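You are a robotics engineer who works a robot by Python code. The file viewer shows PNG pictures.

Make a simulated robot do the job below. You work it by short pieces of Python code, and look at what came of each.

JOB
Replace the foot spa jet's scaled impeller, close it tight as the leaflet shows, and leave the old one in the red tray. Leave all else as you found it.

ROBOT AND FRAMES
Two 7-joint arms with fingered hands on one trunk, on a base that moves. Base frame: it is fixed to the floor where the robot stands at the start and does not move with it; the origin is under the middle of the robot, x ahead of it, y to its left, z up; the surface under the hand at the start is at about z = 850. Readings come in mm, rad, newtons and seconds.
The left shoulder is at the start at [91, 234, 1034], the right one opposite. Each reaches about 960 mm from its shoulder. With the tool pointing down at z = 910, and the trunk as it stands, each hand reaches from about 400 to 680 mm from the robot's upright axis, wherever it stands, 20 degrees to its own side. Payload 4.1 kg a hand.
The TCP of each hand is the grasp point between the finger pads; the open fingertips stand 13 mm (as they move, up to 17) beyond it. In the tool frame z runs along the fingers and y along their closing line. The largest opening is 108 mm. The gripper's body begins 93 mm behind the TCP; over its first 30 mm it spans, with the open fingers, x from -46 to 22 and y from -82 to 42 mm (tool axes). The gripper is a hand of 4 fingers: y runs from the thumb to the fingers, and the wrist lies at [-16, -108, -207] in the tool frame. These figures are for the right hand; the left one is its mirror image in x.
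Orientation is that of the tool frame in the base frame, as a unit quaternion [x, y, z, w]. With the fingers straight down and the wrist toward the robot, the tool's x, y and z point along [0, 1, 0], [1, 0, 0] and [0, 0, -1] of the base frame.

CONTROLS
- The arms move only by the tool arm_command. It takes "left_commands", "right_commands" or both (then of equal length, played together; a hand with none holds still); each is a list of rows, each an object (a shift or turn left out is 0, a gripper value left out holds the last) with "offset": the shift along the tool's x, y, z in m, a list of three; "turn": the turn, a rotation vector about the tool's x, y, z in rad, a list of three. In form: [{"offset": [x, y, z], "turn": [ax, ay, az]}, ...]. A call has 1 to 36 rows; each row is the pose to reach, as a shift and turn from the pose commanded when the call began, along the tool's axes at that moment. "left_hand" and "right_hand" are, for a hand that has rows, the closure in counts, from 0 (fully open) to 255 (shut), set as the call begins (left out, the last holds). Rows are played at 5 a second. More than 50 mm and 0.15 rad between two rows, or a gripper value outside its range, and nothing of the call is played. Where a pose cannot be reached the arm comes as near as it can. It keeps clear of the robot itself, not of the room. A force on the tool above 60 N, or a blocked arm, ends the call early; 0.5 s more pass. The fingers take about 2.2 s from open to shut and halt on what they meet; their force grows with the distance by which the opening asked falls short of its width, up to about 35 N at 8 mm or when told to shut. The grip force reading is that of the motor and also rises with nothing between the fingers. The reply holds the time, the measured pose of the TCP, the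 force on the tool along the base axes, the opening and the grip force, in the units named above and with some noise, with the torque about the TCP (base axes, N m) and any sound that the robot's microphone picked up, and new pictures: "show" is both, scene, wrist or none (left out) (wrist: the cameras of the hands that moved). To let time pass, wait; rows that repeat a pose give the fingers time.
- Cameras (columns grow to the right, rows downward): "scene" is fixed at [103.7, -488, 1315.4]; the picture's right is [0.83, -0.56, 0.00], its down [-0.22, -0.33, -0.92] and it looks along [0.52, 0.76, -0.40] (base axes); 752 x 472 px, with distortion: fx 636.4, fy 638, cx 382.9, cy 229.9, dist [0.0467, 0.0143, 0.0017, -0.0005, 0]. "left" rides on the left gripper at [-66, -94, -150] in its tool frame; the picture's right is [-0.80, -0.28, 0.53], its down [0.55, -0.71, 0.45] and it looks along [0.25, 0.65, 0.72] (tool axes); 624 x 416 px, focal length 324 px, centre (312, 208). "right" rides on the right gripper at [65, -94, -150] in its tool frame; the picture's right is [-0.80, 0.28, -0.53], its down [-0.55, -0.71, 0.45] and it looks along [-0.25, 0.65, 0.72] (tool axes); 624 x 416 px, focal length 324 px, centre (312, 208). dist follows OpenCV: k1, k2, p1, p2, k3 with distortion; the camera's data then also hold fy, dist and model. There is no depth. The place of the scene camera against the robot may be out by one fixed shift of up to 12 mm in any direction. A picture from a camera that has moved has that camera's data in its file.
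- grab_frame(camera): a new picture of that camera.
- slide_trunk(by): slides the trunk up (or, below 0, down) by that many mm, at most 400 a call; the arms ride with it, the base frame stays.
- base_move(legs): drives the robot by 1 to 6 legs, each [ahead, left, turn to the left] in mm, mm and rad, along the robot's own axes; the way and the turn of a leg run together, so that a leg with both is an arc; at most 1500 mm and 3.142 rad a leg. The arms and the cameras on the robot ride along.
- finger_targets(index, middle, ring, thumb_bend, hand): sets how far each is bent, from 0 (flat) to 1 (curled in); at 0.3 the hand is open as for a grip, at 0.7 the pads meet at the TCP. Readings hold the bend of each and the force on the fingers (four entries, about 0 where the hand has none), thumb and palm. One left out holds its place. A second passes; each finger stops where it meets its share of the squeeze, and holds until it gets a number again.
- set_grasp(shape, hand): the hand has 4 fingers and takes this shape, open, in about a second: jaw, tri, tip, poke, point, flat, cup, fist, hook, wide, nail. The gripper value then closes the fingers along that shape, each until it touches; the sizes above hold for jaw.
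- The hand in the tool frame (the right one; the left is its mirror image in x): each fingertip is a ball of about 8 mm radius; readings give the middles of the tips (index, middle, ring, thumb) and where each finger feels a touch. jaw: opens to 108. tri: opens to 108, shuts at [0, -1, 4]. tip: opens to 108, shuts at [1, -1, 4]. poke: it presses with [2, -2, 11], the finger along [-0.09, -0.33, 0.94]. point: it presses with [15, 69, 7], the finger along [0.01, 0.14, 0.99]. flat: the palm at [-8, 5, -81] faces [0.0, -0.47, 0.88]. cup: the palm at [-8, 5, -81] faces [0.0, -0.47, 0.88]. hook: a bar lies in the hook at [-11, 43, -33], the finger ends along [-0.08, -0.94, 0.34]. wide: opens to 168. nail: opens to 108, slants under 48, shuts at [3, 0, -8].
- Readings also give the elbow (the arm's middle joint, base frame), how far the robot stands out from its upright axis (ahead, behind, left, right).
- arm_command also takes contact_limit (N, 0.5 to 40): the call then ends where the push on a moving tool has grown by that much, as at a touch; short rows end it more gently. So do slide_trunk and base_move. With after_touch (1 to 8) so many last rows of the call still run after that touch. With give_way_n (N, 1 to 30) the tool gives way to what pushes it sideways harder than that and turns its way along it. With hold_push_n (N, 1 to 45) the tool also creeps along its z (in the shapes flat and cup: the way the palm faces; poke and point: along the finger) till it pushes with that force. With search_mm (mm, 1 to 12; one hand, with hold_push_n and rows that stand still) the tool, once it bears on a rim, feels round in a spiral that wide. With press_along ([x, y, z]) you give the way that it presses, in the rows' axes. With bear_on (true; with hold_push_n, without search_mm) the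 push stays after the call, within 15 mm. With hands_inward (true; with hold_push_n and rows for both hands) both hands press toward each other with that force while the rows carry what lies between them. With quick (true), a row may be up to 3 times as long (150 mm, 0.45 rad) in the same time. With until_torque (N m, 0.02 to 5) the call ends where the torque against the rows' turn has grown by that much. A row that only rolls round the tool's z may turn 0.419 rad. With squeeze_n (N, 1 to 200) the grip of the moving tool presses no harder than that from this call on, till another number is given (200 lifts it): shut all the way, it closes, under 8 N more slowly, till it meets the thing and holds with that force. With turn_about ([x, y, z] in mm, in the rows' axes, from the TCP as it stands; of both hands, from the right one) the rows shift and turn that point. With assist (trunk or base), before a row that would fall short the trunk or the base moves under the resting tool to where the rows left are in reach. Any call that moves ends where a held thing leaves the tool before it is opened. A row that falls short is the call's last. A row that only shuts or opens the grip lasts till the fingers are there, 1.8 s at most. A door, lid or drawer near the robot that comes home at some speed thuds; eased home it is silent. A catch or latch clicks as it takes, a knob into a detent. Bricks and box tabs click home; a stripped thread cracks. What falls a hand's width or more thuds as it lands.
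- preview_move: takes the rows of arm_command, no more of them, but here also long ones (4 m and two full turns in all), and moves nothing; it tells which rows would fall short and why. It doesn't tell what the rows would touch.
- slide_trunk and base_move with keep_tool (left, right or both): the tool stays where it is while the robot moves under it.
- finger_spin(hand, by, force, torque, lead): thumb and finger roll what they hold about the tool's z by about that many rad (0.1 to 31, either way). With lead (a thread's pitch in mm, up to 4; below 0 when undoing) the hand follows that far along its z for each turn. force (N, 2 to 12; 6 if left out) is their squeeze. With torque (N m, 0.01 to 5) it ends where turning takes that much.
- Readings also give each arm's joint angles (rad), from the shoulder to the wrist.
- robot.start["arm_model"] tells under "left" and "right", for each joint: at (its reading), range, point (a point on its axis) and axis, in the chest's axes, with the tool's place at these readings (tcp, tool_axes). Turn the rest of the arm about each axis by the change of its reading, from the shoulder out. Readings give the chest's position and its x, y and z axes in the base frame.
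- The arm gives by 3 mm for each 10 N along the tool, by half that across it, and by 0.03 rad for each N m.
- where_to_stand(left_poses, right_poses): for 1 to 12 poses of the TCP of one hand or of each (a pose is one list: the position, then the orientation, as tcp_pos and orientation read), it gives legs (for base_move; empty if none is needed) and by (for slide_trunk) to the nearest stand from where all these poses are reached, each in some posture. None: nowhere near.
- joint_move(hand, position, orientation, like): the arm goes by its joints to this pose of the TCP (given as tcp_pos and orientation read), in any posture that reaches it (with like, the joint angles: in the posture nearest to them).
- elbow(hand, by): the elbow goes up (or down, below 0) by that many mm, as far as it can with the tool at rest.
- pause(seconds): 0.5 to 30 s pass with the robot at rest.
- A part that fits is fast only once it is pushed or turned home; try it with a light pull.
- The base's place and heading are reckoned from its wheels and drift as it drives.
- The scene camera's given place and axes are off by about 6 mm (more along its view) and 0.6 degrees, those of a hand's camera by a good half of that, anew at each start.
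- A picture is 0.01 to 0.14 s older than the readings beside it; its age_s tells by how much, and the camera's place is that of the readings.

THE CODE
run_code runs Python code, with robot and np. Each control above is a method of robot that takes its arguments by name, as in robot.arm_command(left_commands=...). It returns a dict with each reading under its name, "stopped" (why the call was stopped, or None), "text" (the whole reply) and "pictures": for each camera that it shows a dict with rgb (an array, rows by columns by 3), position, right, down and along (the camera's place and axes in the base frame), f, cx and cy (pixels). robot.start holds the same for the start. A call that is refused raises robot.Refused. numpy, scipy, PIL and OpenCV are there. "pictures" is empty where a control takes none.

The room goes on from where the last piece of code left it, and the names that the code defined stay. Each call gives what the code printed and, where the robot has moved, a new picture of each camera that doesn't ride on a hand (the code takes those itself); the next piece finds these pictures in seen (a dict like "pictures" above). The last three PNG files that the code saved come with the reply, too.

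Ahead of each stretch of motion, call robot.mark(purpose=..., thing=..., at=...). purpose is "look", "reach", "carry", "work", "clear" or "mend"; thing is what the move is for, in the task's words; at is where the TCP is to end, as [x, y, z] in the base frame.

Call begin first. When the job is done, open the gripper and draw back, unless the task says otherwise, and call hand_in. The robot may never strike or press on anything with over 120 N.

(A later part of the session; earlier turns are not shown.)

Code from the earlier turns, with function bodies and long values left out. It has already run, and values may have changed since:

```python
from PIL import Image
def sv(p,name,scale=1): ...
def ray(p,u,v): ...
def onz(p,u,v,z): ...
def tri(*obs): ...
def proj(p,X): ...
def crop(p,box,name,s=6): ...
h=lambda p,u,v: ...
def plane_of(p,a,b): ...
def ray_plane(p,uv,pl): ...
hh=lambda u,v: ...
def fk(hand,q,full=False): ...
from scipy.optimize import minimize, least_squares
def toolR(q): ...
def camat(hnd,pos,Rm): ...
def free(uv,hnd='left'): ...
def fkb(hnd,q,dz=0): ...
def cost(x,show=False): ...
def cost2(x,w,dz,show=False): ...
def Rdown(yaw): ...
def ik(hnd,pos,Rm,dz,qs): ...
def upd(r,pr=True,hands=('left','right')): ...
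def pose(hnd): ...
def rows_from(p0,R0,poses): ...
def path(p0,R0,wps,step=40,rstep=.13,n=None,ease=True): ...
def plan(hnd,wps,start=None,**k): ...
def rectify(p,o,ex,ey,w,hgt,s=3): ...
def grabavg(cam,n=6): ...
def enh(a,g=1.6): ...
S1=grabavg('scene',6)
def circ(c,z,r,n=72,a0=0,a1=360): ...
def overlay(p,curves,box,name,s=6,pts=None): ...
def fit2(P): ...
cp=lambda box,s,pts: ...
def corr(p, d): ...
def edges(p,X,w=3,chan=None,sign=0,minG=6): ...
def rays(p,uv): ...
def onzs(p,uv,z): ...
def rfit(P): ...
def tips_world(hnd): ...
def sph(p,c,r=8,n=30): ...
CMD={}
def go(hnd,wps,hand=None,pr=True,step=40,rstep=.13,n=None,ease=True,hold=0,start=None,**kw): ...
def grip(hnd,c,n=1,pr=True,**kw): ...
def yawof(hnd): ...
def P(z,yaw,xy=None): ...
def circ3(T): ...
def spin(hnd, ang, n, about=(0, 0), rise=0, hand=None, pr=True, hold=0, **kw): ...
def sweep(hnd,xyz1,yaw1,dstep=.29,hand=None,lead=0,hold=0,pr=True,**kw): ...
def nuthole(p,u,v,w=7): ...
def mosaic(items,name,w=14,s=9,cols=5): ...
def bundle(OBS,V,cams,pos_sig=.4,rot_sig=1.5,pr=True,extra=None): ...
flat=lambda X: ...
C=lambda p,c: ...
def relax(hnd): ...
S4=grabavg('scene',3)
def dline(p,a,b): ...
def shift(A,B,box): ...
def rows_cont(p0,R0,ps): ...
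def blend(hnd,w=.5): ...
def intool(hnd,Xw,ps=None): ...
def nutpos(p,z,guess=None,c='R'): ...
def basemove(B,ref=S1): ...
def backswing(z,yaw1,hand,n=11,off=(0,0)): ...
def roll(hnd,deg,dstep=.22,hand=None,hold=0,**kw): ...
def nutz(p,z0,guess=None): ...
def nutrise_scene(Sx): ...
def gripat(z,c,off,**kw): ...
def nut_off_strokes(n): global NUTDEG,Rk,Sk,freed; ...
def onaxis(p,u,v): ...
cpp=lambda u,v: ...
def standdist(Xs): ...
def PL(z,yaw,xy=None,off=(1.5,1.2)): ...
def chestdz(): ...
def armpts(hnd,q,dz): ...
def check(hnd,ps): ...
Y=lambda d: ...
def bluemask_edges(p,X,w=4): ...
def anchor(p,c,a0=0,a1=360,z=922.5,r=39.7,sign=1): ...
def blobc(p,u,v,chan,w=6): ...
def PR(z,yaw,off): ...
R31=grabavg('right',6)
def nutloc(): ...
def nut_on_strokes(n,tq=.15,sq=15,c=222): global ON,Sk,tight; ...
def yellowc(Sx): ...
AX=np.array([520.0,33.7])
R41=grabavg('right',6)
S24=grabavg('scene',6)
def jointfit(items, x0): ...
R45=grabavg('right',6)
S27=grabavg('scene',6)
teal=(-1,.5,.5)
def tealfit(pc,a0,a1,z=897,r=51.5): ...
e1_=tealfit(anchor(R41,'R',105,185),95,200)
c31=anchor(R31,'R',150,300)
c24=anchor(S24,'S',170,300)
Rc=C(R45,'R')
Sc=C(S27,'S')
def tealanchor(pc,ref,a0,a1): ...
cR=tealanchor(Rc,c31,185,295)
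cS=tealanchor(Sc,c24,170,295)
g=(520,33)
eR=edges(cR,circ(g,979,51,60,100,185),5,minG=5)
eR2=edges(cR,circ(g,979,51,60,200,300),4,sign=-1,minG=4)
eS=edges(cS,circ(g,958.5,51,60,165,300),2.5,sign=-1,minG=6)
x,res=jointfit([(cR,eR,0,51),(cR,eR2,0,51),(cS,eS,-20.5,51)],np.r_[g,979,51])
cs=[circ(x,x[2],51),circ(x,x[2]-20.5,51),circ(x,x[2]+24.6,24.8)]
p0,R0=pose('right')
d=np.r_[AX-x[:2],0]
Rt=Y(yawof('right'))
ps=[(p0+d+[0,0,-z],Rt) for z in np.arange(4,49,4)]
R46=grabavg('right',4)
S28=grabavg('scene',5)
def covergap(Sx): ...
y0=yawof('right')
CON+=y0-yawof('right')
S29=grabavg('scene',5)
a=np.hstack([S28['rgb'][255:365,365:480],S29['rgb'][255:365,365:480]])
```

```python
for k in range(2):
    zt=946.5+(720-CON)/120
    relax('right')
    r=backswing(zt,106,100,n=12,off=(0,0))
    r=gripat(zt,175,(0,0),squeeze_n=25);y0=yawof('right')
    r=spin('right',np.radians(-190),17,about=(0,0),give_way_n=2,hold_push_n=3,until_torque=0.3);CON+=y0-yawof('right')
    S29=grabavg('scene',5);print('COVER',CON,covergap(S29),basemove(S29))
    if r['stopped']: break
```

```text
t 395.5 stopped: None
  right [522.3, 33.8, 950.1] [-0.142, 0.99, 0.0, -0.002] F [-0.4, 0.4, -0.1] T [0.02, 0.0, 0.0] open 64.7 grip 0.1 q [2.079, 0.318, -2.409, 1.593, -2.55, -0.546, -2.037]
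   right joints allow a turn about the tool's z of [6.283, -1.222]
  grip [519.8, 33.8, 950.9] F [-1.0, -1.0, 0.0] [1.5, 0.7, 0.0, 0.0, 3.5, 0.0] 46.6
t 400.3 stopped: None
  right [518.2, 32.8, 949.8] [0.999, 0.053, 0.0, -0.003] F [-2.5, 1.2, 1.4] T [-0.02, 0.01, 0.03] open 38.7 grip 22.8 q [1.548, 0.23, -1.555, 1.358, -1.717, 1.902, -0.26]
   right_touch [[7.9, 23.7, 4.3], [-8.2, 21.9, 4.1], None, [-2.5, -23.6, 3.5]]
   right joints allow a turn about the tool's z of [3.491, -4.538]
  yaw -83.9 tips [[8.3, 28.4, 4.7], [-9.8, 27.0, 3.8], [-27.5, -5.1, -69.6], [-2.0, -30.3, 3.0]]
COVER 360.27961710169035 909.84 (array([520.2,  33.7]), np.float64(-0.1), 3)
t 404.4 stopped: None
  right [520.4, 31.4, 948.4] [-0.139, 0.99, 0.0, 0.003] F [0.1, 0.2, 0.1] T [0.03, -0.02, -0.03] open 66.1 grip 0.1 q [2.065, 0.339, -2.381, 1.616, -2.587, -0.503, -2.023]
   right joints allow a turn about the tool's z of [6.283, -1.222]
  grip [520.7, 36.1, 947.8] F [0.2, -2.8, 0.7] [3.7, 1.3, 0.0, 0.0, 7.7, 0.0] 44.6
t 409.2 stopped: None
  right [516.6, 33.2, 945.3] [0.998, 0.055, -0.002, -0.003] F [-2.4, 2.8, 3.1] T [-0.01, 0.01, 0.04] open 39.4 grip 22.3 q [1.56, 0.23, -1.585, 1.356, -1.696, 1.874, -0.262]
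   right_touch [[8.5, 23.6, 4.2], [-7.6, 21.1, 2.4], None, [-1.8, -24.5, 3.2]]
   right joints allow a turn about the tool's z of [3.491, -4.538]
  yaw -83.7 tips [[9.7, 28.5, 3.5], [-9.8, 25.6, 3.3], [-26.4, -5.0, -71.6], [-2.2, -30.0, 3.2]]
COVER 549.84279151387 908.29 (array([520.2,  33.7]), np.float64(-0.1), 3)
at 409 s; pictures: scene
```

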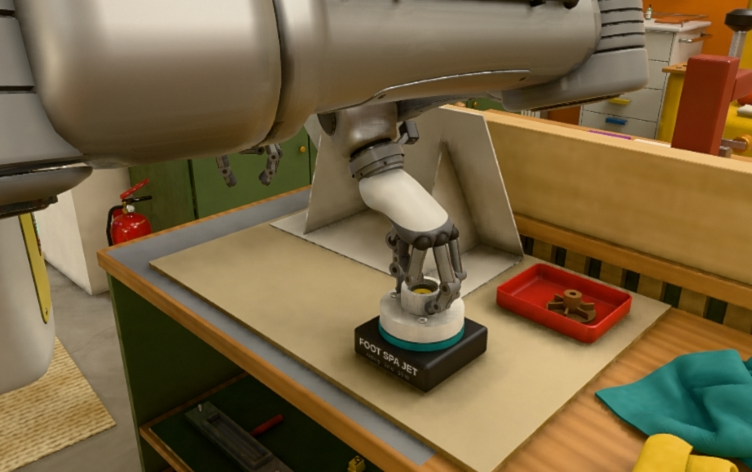

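```python
relax('right')
r=backswing(947.5,113,100,n=12,off=(0,0))
r=gripat(947.5,200,(0,0),squeeze_n=200);y0=yawof('right')
r=spin('right',np.radians(-150),14,about=(0,0),give_way_n=2,hold_push_n=4,until_torque=0.3);CON+=y0-yawof('right')
if not r['stopped']:
    y0=yawof('right')
    r=spin('right',np.radians(-52),13,about=(0,0),hold_push_n=12,until_torque=0.45);CON+=y0-yawof('right')
print(r['right_finger forces'],[l for l in r['text'].split('\n') if 'sound' in l or 'heard' in l])
S30=grabavg('scene',6);print('COVER',CON,covergap(S30),basemove(S30));R47=grabavg('right',3)
a=np.hstack([S1['rgb'][265:400,345:495],S30['rgb'][265:400,345:495]]);Image.fromarray(a).resize((1500,675),Image.BICUBIC).save('b.png')
crop(R47,(160,170,380,416),'a.png',4)
```

```text
t 414.2 stopped: None
  right [520.4, 33.6, 949.3] [-0.197, 0.98, -0.002, -0.001] F [-1.2, 0.4, -0.8] T [-0.01, -0.01, -0.03] open 65.6 grip 0.0 q [2.08, 0.274, -2.443, 1.546, -2.55, -0.635, -2.108]
   right joints allow a turn about the tool's z of [6.283, -1.047]
  grip [519.7, 34.6, 946.9] F [0.1, 2.4, -0.2] [3.7, 4.0, 0.0, 0.0, 5.6, 0.0] 41.6
t 418.4 stopped: None
  right [518.9, 32.0, 944.4] [0.896, 0.444, -0.003, -0.003] F [-3.9, 2.0, 4.4] T [0.01, -0.02, 0.02] open 33.7 grip 34.4 q [1.604, 0.344, -1.623, 1.702, -2.028, 1.67, -0.766]
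   right_touch [[10.2, 22.0, 4.2], [-9.3, 21.6, 4.1], None, [-1.1, -24.4, 2.8]]
   right joints allow a turn about the tool's z of [4.363, -3.665]
  yaw -37.3 tips [[11.1, 27.1, 4.3], [-10.6, 26.4, 3.9], [-27.0, -3.4, -71.2], [-2.2, -29.4, 3.1]]
t 421.7 stopped: stopped in row 13 (right hand): the torque grew by the amount asked; the commanded pose is now the measured one
  right [517.3, 32.9, 943.5] [0.999, 0.033, -0.001, -0.004] F [-1.3, 0.9, 0.1] T [0.04, 0.01, 0.28] open 33.9 grip 35.3 q [1.506, 0.225, -1.518, 1.337, -1.745, 1.934, -0.241]
   right_touch [[10.5, 22.1, 4.1], [-7.7, 21.9, 3.7], None, [-0.1, -25.2, 2.6]]
   right joints allow a turn about the tool's z of [3.491, -4.538]
   stopped in row 13 (right hand) the torque grew by the amount asked; the commanded pose is now the measured one
  yaw -86.2 tips [[11.1, 25.5, 4.8], [-9.3, 26.5, 3.8], [-27.0, -3.4, -71.2], [-2.4, -29.5, 3.3]]
[18.2, 15.0, 0.0, 0.0, 34.7, 0.1] []
COVER 748.5442912051114 906.56 (array([520.6,  33.7]), np.float64(-0.2), 3)
at 422 s; pictures: scene, b.png, a.png
```

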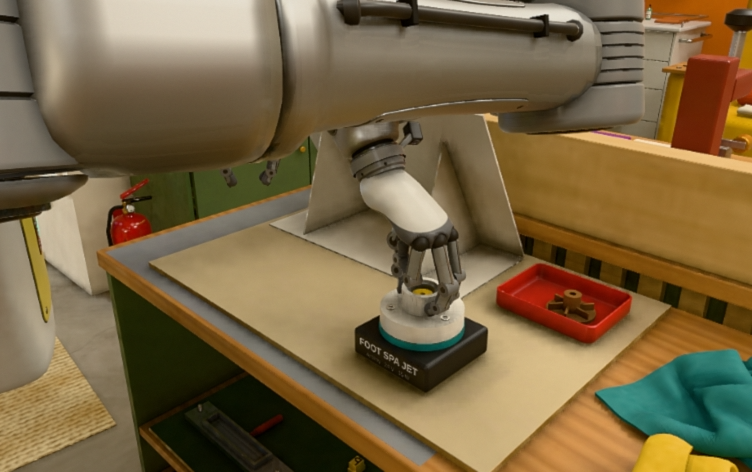

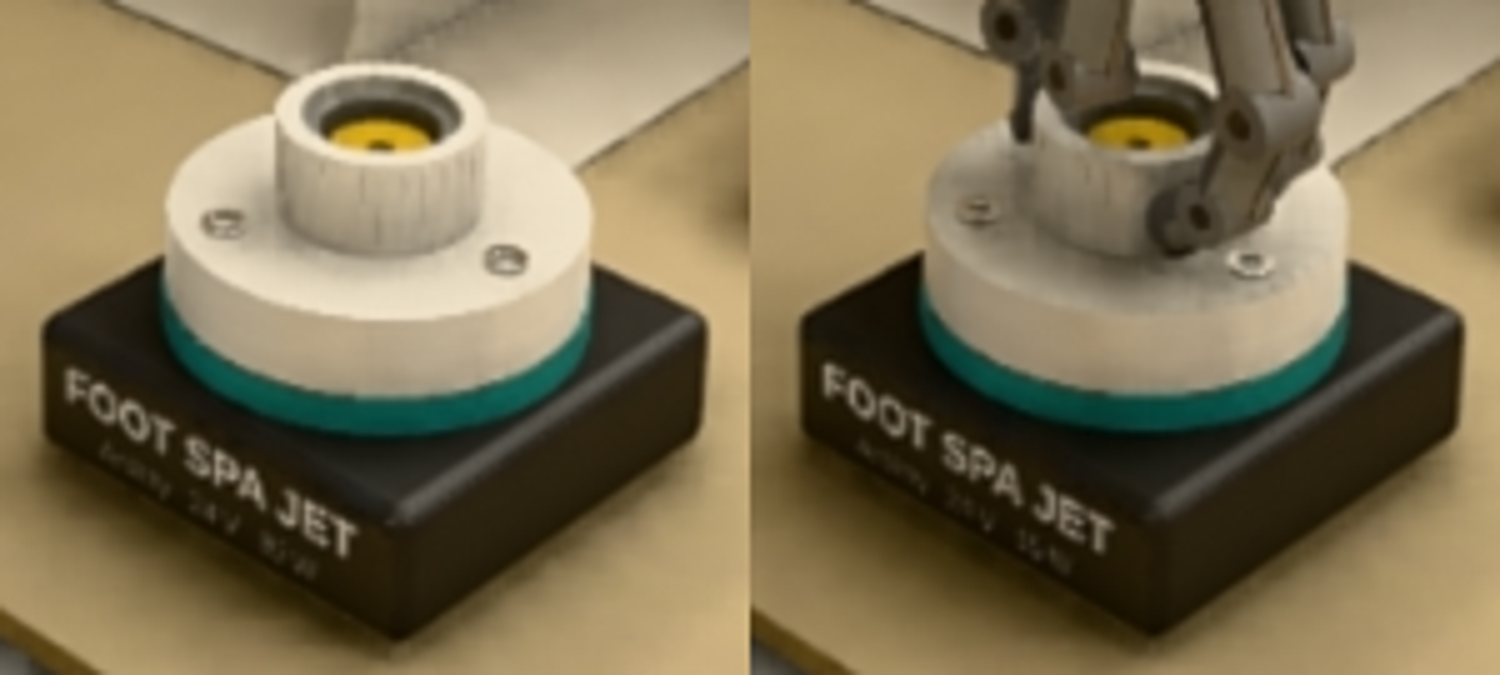

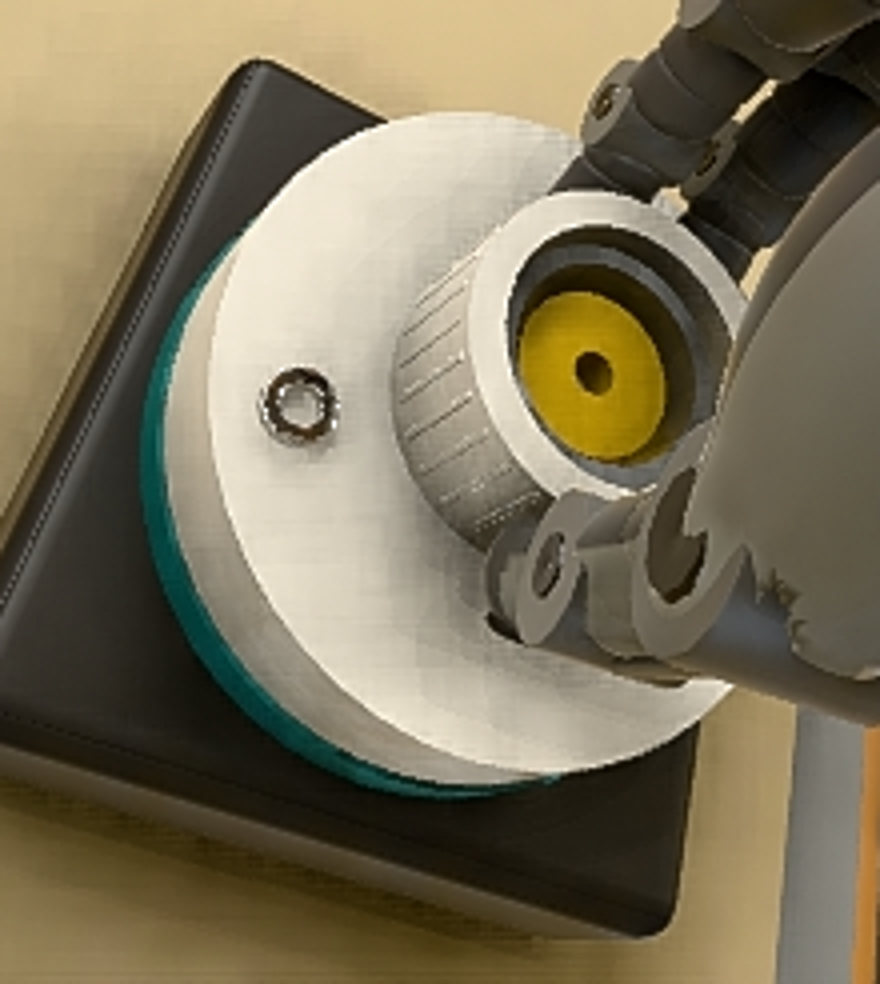

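```python
robot.mark(purpose='clear',thing="the jet's cover",at=[500,-120,1060])
r=grip('right',90,1,pr=False)
CMD['right']=None;p0,R0=pose('right')
wps=[(p0+[0,0,40],R0),P(1030,-60,(512,-20)),P(1060,-10,(500,-120))]
pv=robot.preview_move(right_commands=plan('right',wps))['text'];print(pv[:100]);assert pv.startswith('every row')
r=go('right',wps,hand=0)
S31=grabavg('scene',8);R48=grabavg('right',5);sv(R48,'r.png',2)
print('cover',covergap(S31),covergap(S1),basemove(S31))
for nm,box in dict(stand=(500,235,540,275),standNL=(262,212,300,240),tray=(492,278,530,315),cloth=(590,375,640,420),mat=(140,250,170,275)).items(): print(nm,shift(S1,S31,box))
a=np.vstack([S1['rgb'][250:410,335:655],S31['rgb'][250:410,335:655]]);Image.fromarray(a).resize((1280,1280),Image.BICUBIC).save('b.png')
```

```text
every row is in reach
right fingertips at the last pose, as now bent (base frame): [[544.0, -119.0, 
t 426.9 stopped: None
  right [500.4, -121.7, 1059.8] [0.766, 0.642, 0.002, 0.002] F [-0.2, -0.4, -0.1] T [0.02, -0.01, -0.01] open 106.7 grip 0.1 q [1.85, 0.955, -1.74, 2.244, -2.058, 1.321, -1.178]
   right joints allow a turn about the tool's z of [5.061, -0.873]
cover 906.6 906.75 (array([520.6,  33.6]), np.float64(-0.3), 3)
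stand ([0.05000000074505806, 0.15000000596046448], 0.968)
standNL ([-4.639999866485596, -2.240000009536743], 0.702)
tray ([0.12999999523162842, 0.07999999821186066], 0.988)
cloth ([-0.019999999552965164, -0.019999999552965164], 0.994)
mat ([0.10999999940395355, -0.03999999910593033], 0.985)
at 427 s; pictures: scene, r.png, b.png
```

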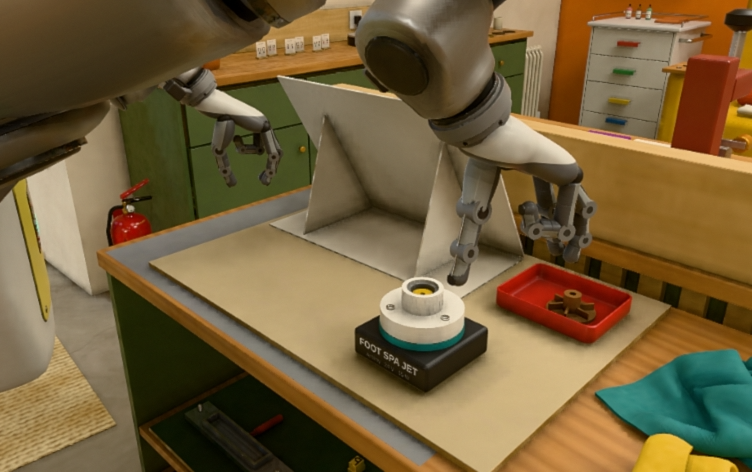

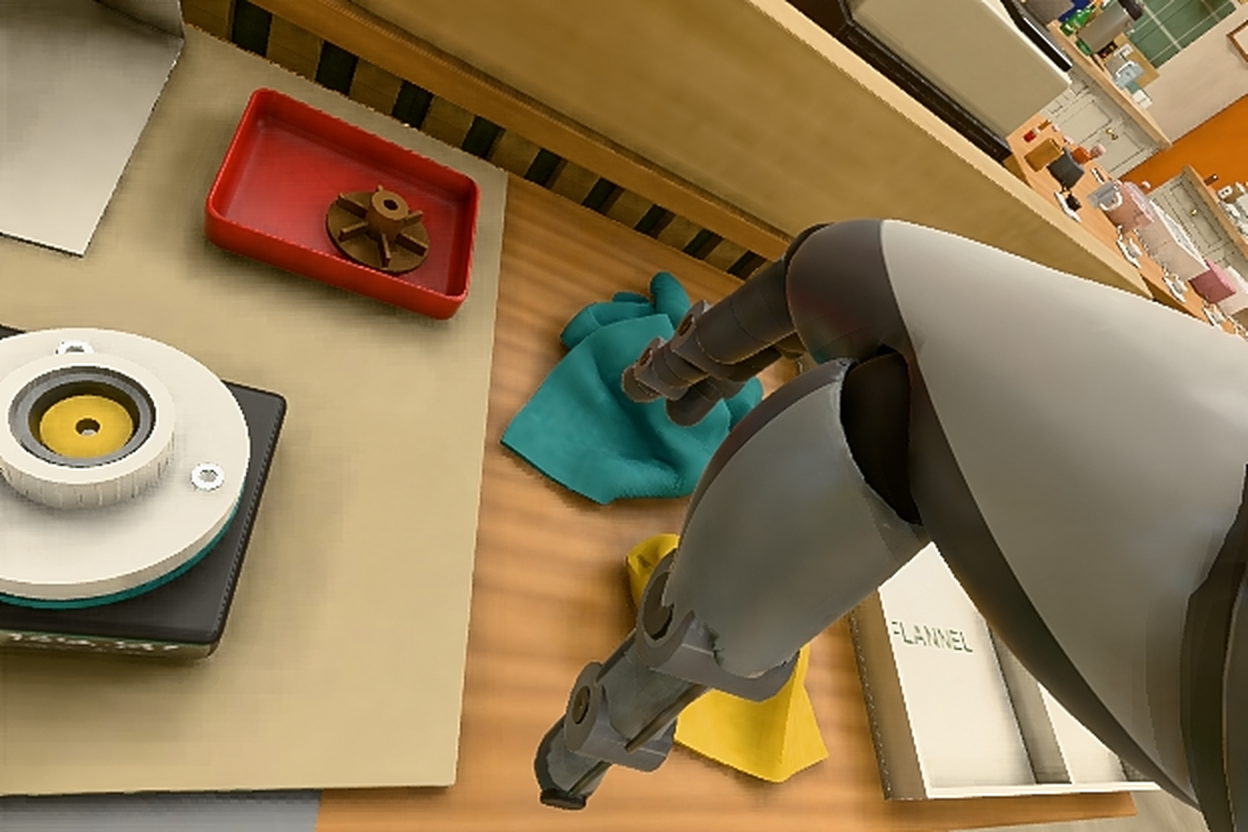

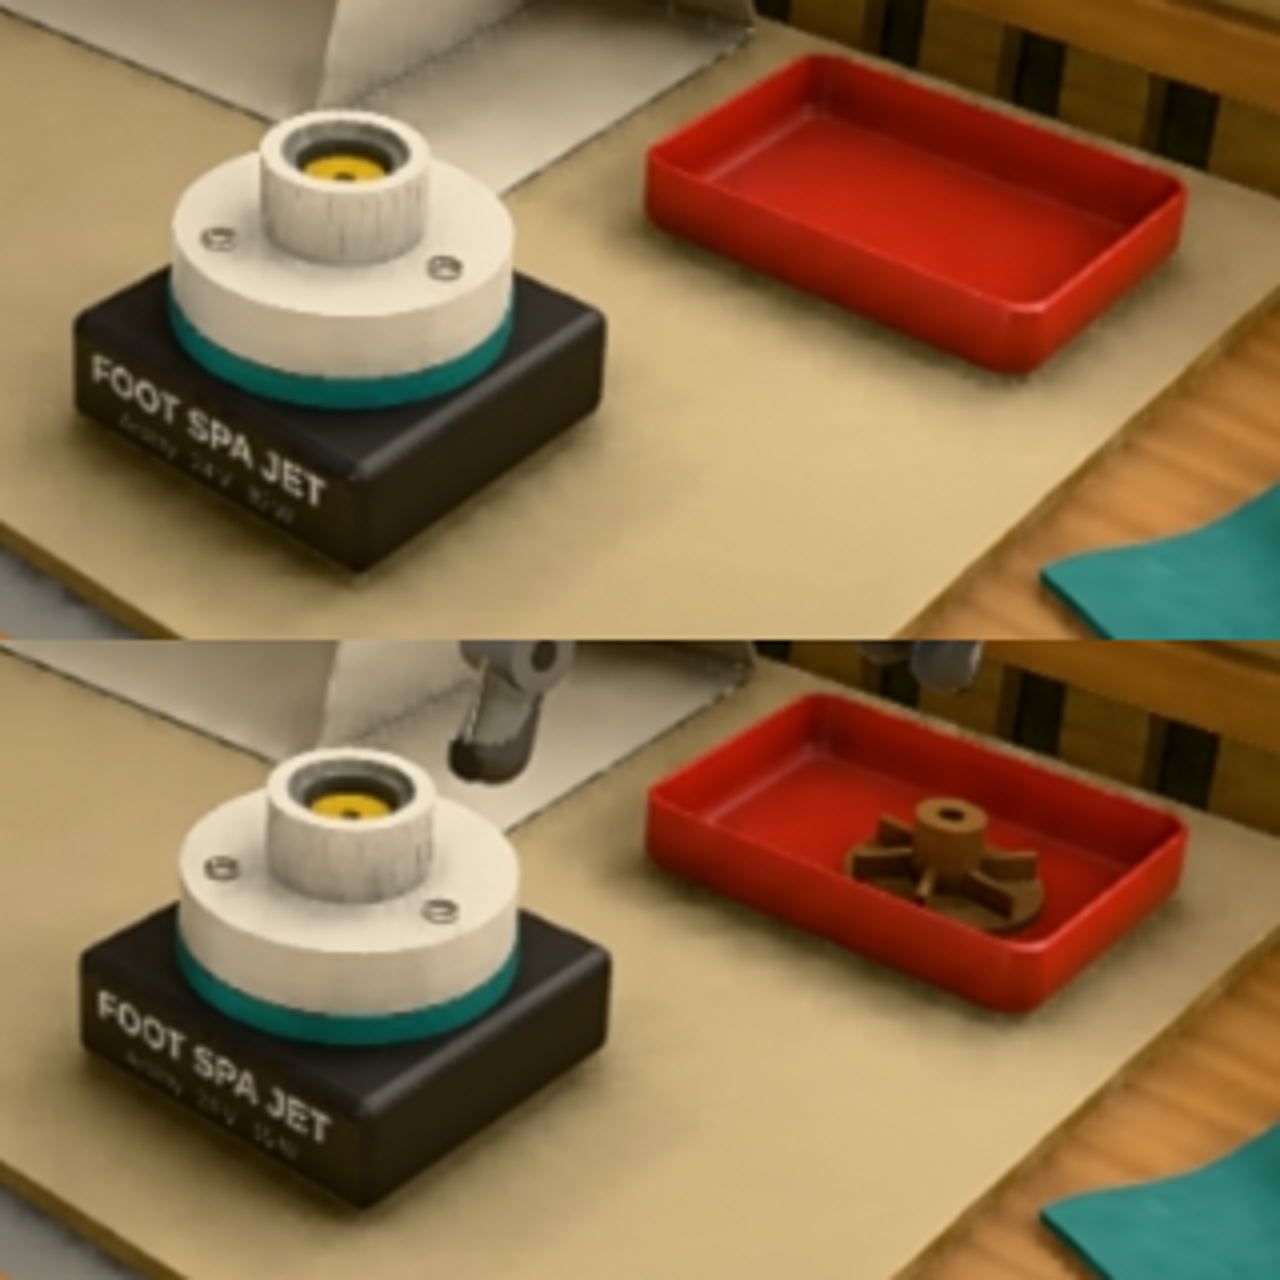

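Request:
hand_in()

```text
Handed in.
```

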